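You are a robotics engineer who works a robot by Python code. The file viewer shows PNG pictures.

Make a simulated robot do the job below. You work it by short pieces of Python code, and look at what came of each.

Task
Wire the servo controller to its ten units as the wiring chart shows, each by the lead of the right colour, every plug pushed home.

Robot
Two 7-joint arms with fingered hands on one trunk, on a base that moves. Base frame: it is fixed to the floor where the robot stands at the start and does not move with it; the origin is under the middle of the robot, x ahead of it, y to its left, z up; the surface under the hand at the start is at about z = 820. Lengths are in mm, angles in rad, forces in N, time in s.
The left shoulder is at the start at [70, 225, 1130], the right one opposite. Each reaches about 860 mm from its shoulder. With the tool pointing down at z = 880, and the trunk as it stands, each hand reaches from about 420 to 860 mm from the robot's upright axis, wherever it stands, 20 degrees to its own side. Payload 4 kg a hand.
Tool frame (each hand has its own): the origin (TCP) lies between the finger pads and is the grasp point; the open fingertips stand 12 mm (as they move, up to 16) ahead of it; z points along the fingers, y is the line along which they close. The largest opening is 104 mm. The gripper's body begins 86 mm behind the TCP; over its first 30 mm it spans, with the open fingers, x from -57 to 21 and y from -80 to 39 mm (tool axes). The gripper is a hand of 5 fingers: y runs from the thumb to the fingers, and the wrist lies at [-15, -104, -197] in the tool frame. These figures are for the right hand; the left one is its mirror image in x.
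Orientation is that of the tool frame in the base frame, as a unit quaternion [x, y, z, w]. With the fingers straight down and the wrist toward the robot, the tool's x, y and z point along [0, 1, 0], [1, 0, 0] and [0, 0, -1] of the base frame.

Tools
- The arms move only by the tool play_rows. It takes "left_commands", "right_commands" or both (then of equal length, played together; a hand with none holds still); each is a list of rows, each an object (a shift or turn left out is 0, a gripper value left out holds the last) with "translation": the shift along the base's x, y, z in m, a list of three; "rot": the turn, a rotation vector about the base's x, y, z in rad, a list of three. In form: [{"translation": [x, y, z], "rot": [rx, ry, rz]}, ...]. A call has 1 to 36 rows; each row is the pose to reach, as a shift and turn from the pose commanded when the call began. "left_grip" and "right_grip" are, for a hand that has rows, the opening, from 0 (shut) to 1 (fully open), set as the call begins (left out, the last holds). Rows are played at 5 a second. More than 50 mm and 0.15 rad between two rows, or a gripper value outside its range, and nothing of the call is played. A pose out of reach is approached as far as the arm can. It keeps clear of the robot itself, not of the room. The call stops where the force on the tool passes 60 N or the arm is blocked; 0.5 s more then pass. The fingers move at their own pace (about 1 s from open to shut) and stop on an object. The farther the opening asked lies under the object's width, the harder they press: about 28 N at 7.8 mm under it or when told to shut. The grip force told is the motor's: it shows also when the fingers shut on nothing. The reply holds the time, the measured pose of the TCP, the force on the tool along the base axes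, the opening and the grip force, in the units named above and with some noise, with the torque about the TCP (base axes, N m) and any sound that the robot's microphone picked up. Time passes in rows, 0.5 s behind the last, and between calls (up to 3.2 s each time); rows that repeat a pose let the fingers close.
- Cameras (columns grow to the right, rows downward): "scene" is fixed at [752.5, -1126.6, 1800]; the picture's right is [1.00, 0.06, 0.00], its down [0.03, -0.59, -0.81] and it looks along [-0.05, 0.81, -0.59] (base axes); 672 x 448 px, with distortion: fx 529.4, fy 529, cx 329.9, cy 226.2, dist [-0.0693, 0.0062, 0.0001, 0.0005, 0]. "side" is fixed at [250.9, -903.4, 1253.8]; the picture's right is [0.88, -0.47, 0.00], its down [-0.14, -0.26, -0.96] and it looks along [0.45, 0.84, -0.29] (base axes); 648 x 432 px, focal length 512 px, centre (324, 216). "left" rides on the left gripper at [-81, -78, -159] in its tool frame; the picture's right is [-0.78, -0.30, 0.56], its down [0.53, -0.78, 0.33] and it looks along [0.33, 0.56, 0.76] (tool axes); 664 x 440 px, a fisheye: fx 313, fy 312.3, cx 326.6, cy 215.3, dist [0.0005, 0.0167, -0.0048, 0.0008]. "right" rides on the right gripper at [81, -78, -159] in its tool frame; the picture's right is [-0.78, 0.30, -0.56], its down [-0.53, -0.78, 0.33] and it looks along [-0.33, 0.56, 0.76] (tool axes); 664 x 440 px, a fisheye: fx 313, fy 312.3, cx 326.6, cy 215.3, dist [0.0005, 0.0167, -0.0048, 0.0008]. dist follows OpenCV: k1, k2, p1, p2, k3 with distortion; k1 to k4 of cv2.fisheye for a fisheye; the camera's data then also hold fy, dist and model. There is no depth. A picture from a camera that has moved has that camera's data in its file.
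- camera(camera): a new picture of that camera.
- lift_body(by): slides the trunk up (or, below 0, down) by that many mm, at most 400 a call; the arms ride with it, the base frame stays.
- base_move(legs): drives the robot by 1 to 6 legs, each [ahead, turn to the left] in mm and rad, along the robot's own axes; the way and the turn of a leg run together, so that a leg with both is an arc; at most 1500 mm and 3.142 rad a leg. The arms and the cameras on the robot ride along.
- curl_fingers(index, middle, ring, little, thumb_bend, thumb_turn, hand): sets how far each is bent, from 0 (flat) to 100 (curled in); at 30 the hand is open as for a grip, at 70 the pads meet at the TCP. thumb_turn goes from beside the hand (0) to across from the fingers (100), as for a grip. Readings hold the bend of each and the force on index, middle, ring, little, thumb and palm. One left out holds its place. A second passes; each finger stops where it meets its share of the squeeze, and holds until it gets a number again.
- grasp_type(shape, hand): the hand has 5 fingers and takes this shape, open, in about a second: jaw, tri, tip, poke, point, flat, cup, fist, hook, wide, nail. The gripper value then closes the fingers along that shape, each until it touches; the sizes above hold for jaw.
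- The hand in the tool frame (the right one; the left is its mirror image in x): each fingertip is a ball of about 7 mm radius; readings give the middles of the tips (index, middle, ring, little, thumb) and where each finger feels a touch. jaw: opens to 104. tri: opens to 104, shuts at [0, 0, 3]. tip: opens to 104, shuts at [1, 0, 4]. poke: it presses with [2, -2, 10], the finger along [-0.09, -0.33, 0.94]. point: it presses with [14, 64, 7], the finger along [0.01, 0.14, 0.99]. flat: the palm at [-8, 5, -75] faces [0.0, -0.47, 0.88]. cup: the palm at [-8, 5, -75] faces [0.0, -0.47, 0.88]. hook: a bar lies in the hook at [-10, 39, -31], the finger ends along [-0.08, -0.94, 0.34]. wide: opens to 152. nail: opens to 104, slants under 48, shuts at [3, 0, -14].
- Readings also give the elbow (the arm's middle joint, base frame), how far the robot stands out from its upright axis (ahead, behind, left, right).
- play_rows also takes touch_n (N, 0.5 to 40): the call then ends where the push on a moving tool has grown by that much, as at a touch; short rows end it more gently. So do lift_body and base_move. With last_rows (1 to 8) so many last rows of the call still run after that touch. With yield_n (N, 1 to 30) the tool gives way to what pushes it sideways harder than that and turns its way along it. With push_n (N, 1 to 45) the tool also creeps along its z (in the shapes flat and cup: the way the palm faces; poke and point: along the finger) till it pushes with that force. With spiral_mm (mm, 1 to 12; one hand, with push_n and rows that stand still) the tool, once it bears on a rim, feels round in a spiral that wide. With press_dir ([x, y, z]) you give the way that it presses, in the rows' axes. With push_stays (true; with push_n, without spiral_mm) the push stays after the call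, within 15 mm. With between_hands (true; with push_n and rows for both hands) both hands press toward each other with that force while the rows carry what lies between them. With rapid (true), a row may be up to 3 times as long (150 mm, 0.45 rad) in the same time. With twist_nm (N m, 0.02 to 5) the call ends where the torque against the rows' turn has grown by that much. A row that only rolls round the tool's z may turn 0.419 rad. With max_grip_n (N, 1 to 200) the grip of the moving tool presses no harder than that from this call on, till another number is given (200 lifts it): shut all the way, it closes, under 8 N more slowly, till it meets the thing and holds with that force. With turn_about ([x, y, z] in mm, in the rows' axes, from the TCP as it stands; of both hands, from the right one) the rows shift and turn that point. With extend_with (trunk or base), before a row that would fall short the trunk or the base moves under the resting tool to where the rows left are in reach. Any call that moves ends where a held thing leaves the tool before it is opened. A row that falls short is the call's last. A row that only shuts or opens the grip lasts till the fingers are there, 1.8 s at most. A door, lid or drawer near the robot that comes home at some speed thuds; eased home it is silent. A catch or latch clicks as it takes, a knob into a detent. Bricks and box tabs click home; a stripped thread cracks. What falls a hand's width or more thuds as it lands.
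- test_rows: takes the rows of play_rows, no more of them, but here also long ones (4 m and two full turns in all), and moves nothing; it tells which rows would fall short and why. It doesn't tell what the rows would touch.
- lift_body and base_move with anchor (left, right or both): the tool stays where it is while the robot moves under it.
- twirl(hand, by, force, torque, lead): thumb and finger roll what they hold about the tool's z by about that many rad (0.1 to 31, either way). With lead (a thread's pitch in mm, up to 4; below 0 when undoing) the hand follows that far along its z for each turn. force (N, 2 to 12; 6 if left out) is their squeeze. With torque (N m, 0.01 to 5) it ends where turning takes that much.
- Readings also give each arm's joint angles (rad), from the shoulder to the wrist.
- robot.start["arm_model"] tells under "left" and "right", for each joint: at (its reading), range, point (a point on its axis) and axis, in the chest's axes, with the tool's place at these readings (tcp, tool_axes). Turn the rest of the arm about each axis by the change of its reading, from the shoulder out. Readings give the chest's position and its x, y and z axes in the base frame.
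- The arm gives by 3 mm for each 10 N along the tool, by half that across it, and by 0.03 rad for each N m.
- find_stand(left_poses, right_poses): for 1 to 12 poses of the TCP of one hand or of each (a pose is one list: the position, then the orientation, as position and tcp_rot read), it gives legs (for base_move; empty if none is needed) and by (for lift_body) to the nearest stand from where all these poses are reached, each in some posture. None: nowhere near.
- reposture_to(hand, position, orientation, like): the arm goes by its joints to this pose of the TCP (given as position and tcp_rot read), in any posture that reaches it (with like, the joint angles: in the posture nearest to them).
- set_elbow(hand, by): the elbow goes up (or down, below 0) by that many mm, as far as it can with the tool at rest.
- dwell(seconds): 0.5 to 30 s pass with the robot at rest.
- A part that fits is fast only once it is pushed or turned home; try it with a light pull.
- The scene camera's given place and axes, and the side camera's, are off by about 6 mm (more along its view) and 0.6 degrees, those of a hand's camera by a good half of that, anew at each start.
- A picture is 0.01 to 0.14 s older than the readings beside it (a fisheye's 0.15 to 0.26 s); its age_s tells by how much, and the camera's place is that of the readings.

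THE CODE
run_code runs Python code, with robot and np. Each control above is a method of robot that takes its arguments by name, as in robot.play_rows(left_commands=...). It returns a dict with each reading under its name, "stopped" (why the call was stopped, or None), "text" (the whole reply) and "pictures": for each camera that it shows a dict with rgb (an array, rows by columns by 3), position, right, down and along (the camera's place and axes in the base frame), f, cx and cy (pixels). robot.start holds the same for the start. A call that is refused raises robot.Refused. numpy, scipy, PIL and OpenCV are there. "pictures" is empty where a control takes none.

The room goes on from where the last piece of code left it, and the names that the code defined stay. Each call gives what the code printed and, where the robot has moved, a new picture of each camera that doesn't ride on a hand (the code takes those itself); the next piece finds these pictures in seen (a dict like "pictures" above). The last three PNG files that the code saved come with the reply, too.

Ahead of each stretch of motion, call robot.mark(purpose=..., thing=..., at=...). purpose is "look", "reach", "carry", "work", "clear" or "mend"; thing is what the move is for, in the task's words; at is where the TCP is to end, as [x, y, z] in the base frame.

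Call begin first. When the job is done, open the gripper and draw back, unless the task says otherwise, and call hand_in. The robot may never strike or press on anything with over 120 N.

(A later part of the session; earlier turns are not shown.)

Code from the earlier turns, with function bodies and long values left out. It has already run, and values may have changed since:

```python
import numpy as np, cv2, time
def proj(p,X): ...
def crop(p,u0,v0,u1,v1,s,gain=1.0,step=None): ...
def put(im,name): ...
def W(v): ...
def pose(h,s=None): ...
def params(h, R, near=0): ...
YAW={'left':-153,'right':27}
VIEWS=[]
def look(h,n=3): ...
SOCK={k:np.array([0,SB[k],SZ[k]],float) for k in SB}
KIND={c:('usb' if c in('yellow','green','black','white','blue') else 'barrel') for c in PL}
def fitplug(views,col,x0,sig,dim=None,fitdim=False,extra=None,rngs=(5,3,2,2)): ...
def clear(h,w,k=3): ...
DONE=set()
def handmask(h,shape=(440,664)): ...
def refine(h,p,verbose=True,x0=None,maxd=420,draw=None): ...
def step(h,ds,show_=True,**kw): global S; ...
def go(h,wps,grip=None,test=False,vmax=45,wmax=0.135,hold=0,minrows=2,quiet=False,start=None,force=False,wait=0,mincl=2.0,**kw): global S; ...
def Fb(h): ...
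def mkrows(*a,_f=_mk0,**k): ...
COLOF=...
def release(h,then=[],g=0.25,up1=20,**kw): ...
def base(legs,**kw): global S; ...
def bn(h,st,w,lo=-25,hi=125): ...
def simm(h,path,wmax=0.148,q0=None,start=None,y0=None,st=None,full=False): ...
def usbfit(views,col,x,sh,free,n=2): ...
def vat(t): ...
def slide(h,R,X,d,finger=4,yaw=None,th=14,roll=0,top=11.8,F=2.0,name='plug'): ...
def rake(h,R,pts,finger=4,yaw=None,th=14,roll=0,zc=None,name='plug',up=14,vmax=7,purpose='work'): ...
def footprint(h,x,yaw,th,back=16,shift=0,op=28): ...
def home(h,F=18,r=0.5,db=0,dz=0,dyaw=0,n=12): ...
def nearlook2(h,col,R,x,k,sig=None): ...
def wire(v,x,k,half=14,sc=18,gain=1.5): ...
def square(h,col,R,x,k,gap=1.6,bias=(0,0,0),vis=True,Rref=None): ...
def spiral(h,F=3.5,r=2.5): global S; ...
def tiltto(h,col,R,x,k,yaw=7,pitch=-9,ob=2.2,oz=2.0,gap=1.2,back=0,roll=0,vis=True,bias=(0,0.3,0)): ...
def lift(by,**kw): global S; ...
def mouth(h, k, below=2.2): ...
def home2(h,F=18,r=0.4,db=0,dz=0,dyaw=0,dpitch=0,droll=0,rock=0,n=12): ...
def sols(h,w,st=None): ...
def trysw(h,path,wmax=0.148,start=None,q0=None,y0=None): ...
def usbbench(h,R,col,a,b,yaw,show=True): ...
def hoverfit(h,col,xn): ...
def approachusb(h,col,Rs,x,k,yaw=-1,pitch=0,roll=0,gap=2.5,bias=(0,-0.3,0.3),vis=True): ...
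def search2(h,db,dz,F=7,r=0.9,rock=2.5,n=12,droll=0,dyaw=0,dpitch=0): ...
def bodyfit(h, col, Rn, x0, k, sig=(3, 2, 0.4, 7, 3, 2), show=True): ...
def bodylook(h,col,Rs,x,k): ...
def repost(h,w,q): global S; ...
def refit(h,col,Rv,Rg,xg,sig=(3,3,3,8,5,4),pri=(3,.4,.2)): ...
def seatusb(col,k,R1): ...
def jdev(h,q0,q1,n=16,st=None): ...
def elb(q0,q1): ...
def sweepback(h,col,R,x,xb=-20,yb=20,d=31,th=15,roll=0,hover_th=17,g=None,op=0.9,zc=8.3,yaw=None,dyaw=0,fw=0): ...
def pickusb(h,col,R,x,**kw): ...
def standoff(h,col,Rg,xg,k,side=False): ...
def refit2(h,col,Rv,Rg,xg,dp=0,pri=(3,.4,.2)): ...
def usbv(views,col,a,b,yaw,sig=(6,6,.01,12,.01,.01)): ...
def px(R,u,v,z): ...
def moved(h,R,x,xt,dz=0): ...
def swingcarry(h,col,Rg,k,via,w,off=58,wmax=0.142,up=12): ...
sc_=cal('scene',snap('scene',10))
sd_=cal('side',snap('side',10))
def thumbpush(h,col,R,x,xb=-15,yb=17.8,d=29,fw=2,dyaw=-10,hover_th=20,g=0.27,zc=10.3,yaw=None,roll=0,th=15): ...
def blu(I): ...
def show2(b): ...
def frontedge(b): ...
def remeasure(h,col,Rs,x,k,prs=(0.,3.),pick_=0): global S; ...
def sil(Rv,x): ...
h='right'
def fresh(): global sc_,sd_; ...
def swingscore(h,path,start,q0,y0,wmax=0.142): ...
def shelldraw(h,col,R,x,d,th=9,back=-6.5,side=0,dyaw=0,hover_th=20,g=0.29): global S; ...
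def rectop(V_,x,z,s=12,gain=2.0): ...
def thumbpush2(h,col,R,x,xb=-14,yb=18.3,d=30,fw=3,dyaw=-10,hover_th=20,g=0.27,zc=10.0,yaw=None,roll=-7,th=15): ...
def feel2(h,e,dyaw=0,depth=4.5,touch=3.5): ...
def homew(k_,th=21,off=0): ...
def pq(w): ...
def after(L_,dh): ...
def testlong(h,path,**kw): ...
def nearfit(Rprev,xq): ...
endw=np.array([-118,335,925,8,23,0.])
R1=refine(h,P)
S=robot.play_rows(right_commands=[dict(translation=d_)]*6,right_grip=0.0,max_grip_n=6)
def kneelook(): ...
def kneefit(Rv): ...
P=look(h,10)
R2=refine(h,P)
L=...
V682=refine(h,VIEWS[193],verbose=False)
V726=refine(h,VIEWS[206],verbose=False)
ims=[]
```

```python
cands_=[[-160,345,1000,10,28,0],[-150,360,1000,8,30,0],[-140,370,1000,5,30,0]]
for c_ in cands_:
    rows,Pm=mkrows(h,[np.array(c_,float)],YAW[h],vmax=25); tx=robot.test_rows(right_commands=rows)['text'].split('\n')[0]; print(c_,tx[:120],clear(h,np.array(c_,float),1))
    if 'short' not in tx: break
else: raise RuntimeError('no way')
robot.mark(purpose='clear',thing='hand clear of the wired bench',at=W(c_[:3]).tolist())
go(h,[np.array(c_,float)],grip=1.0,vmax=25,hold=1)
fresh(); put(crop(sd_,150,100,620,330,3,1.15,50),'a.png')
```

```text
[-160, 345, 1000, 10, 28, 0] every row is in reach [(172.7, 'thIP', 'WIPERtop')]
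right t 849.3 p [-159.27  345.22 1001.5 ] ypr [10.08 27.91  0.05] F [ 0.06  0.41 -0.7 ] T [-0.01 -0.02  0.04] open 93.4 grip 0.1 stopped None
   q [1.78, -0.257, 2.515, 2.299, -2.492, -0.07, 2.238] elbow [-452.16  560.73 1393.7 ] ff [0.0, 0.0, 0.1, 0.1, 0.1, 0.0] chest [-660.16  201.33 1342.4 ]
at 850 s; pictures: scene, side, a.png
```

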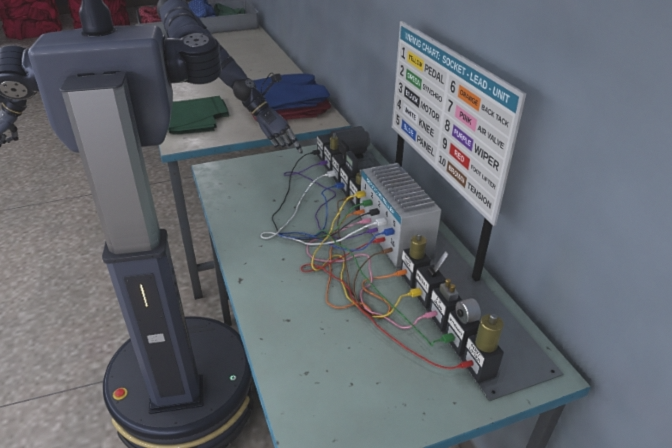

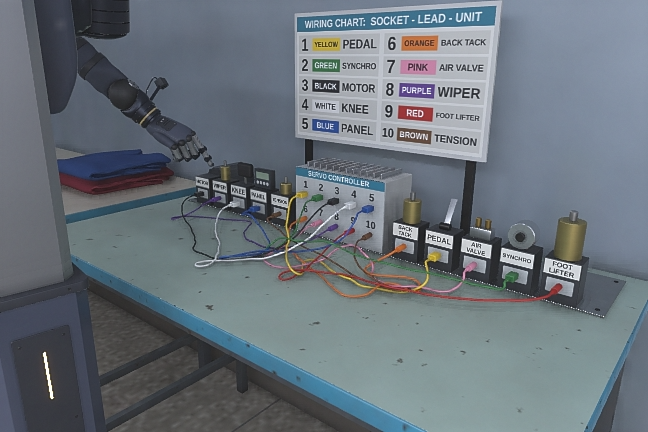

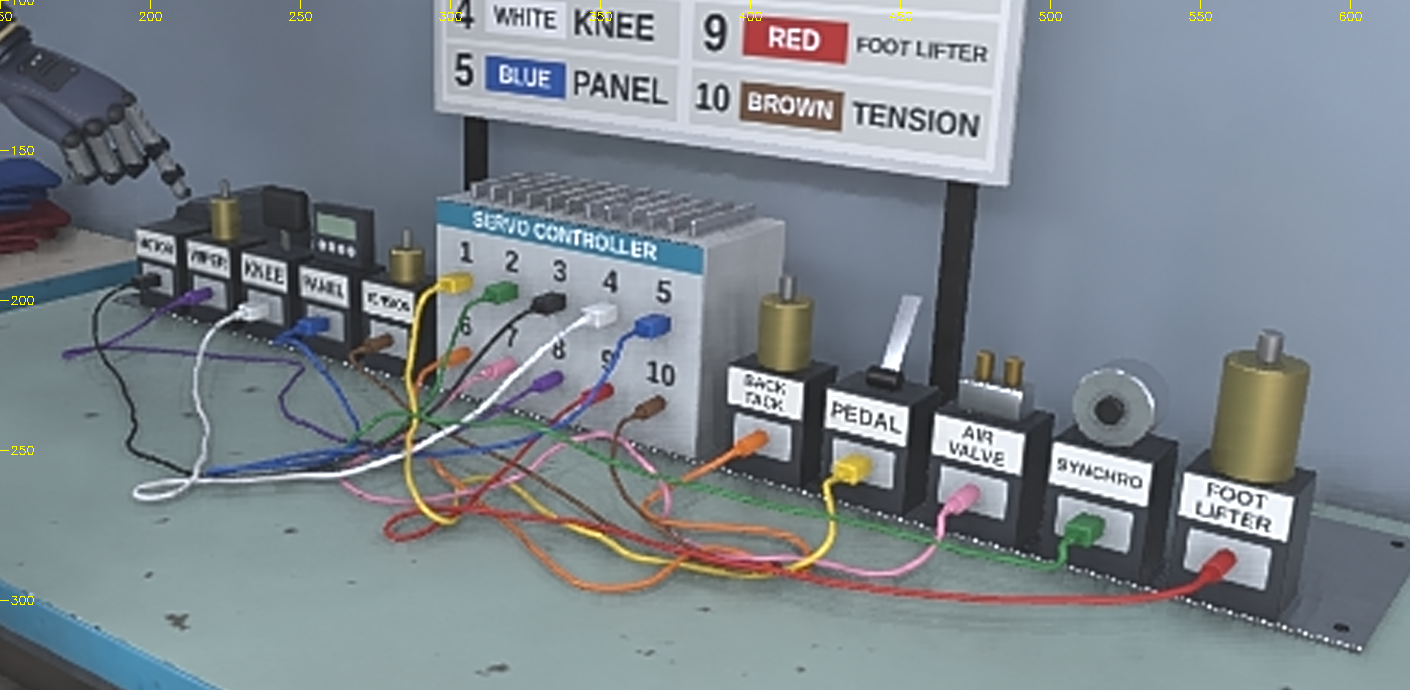

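Request:
hand_in()

```text
Handed in.
```

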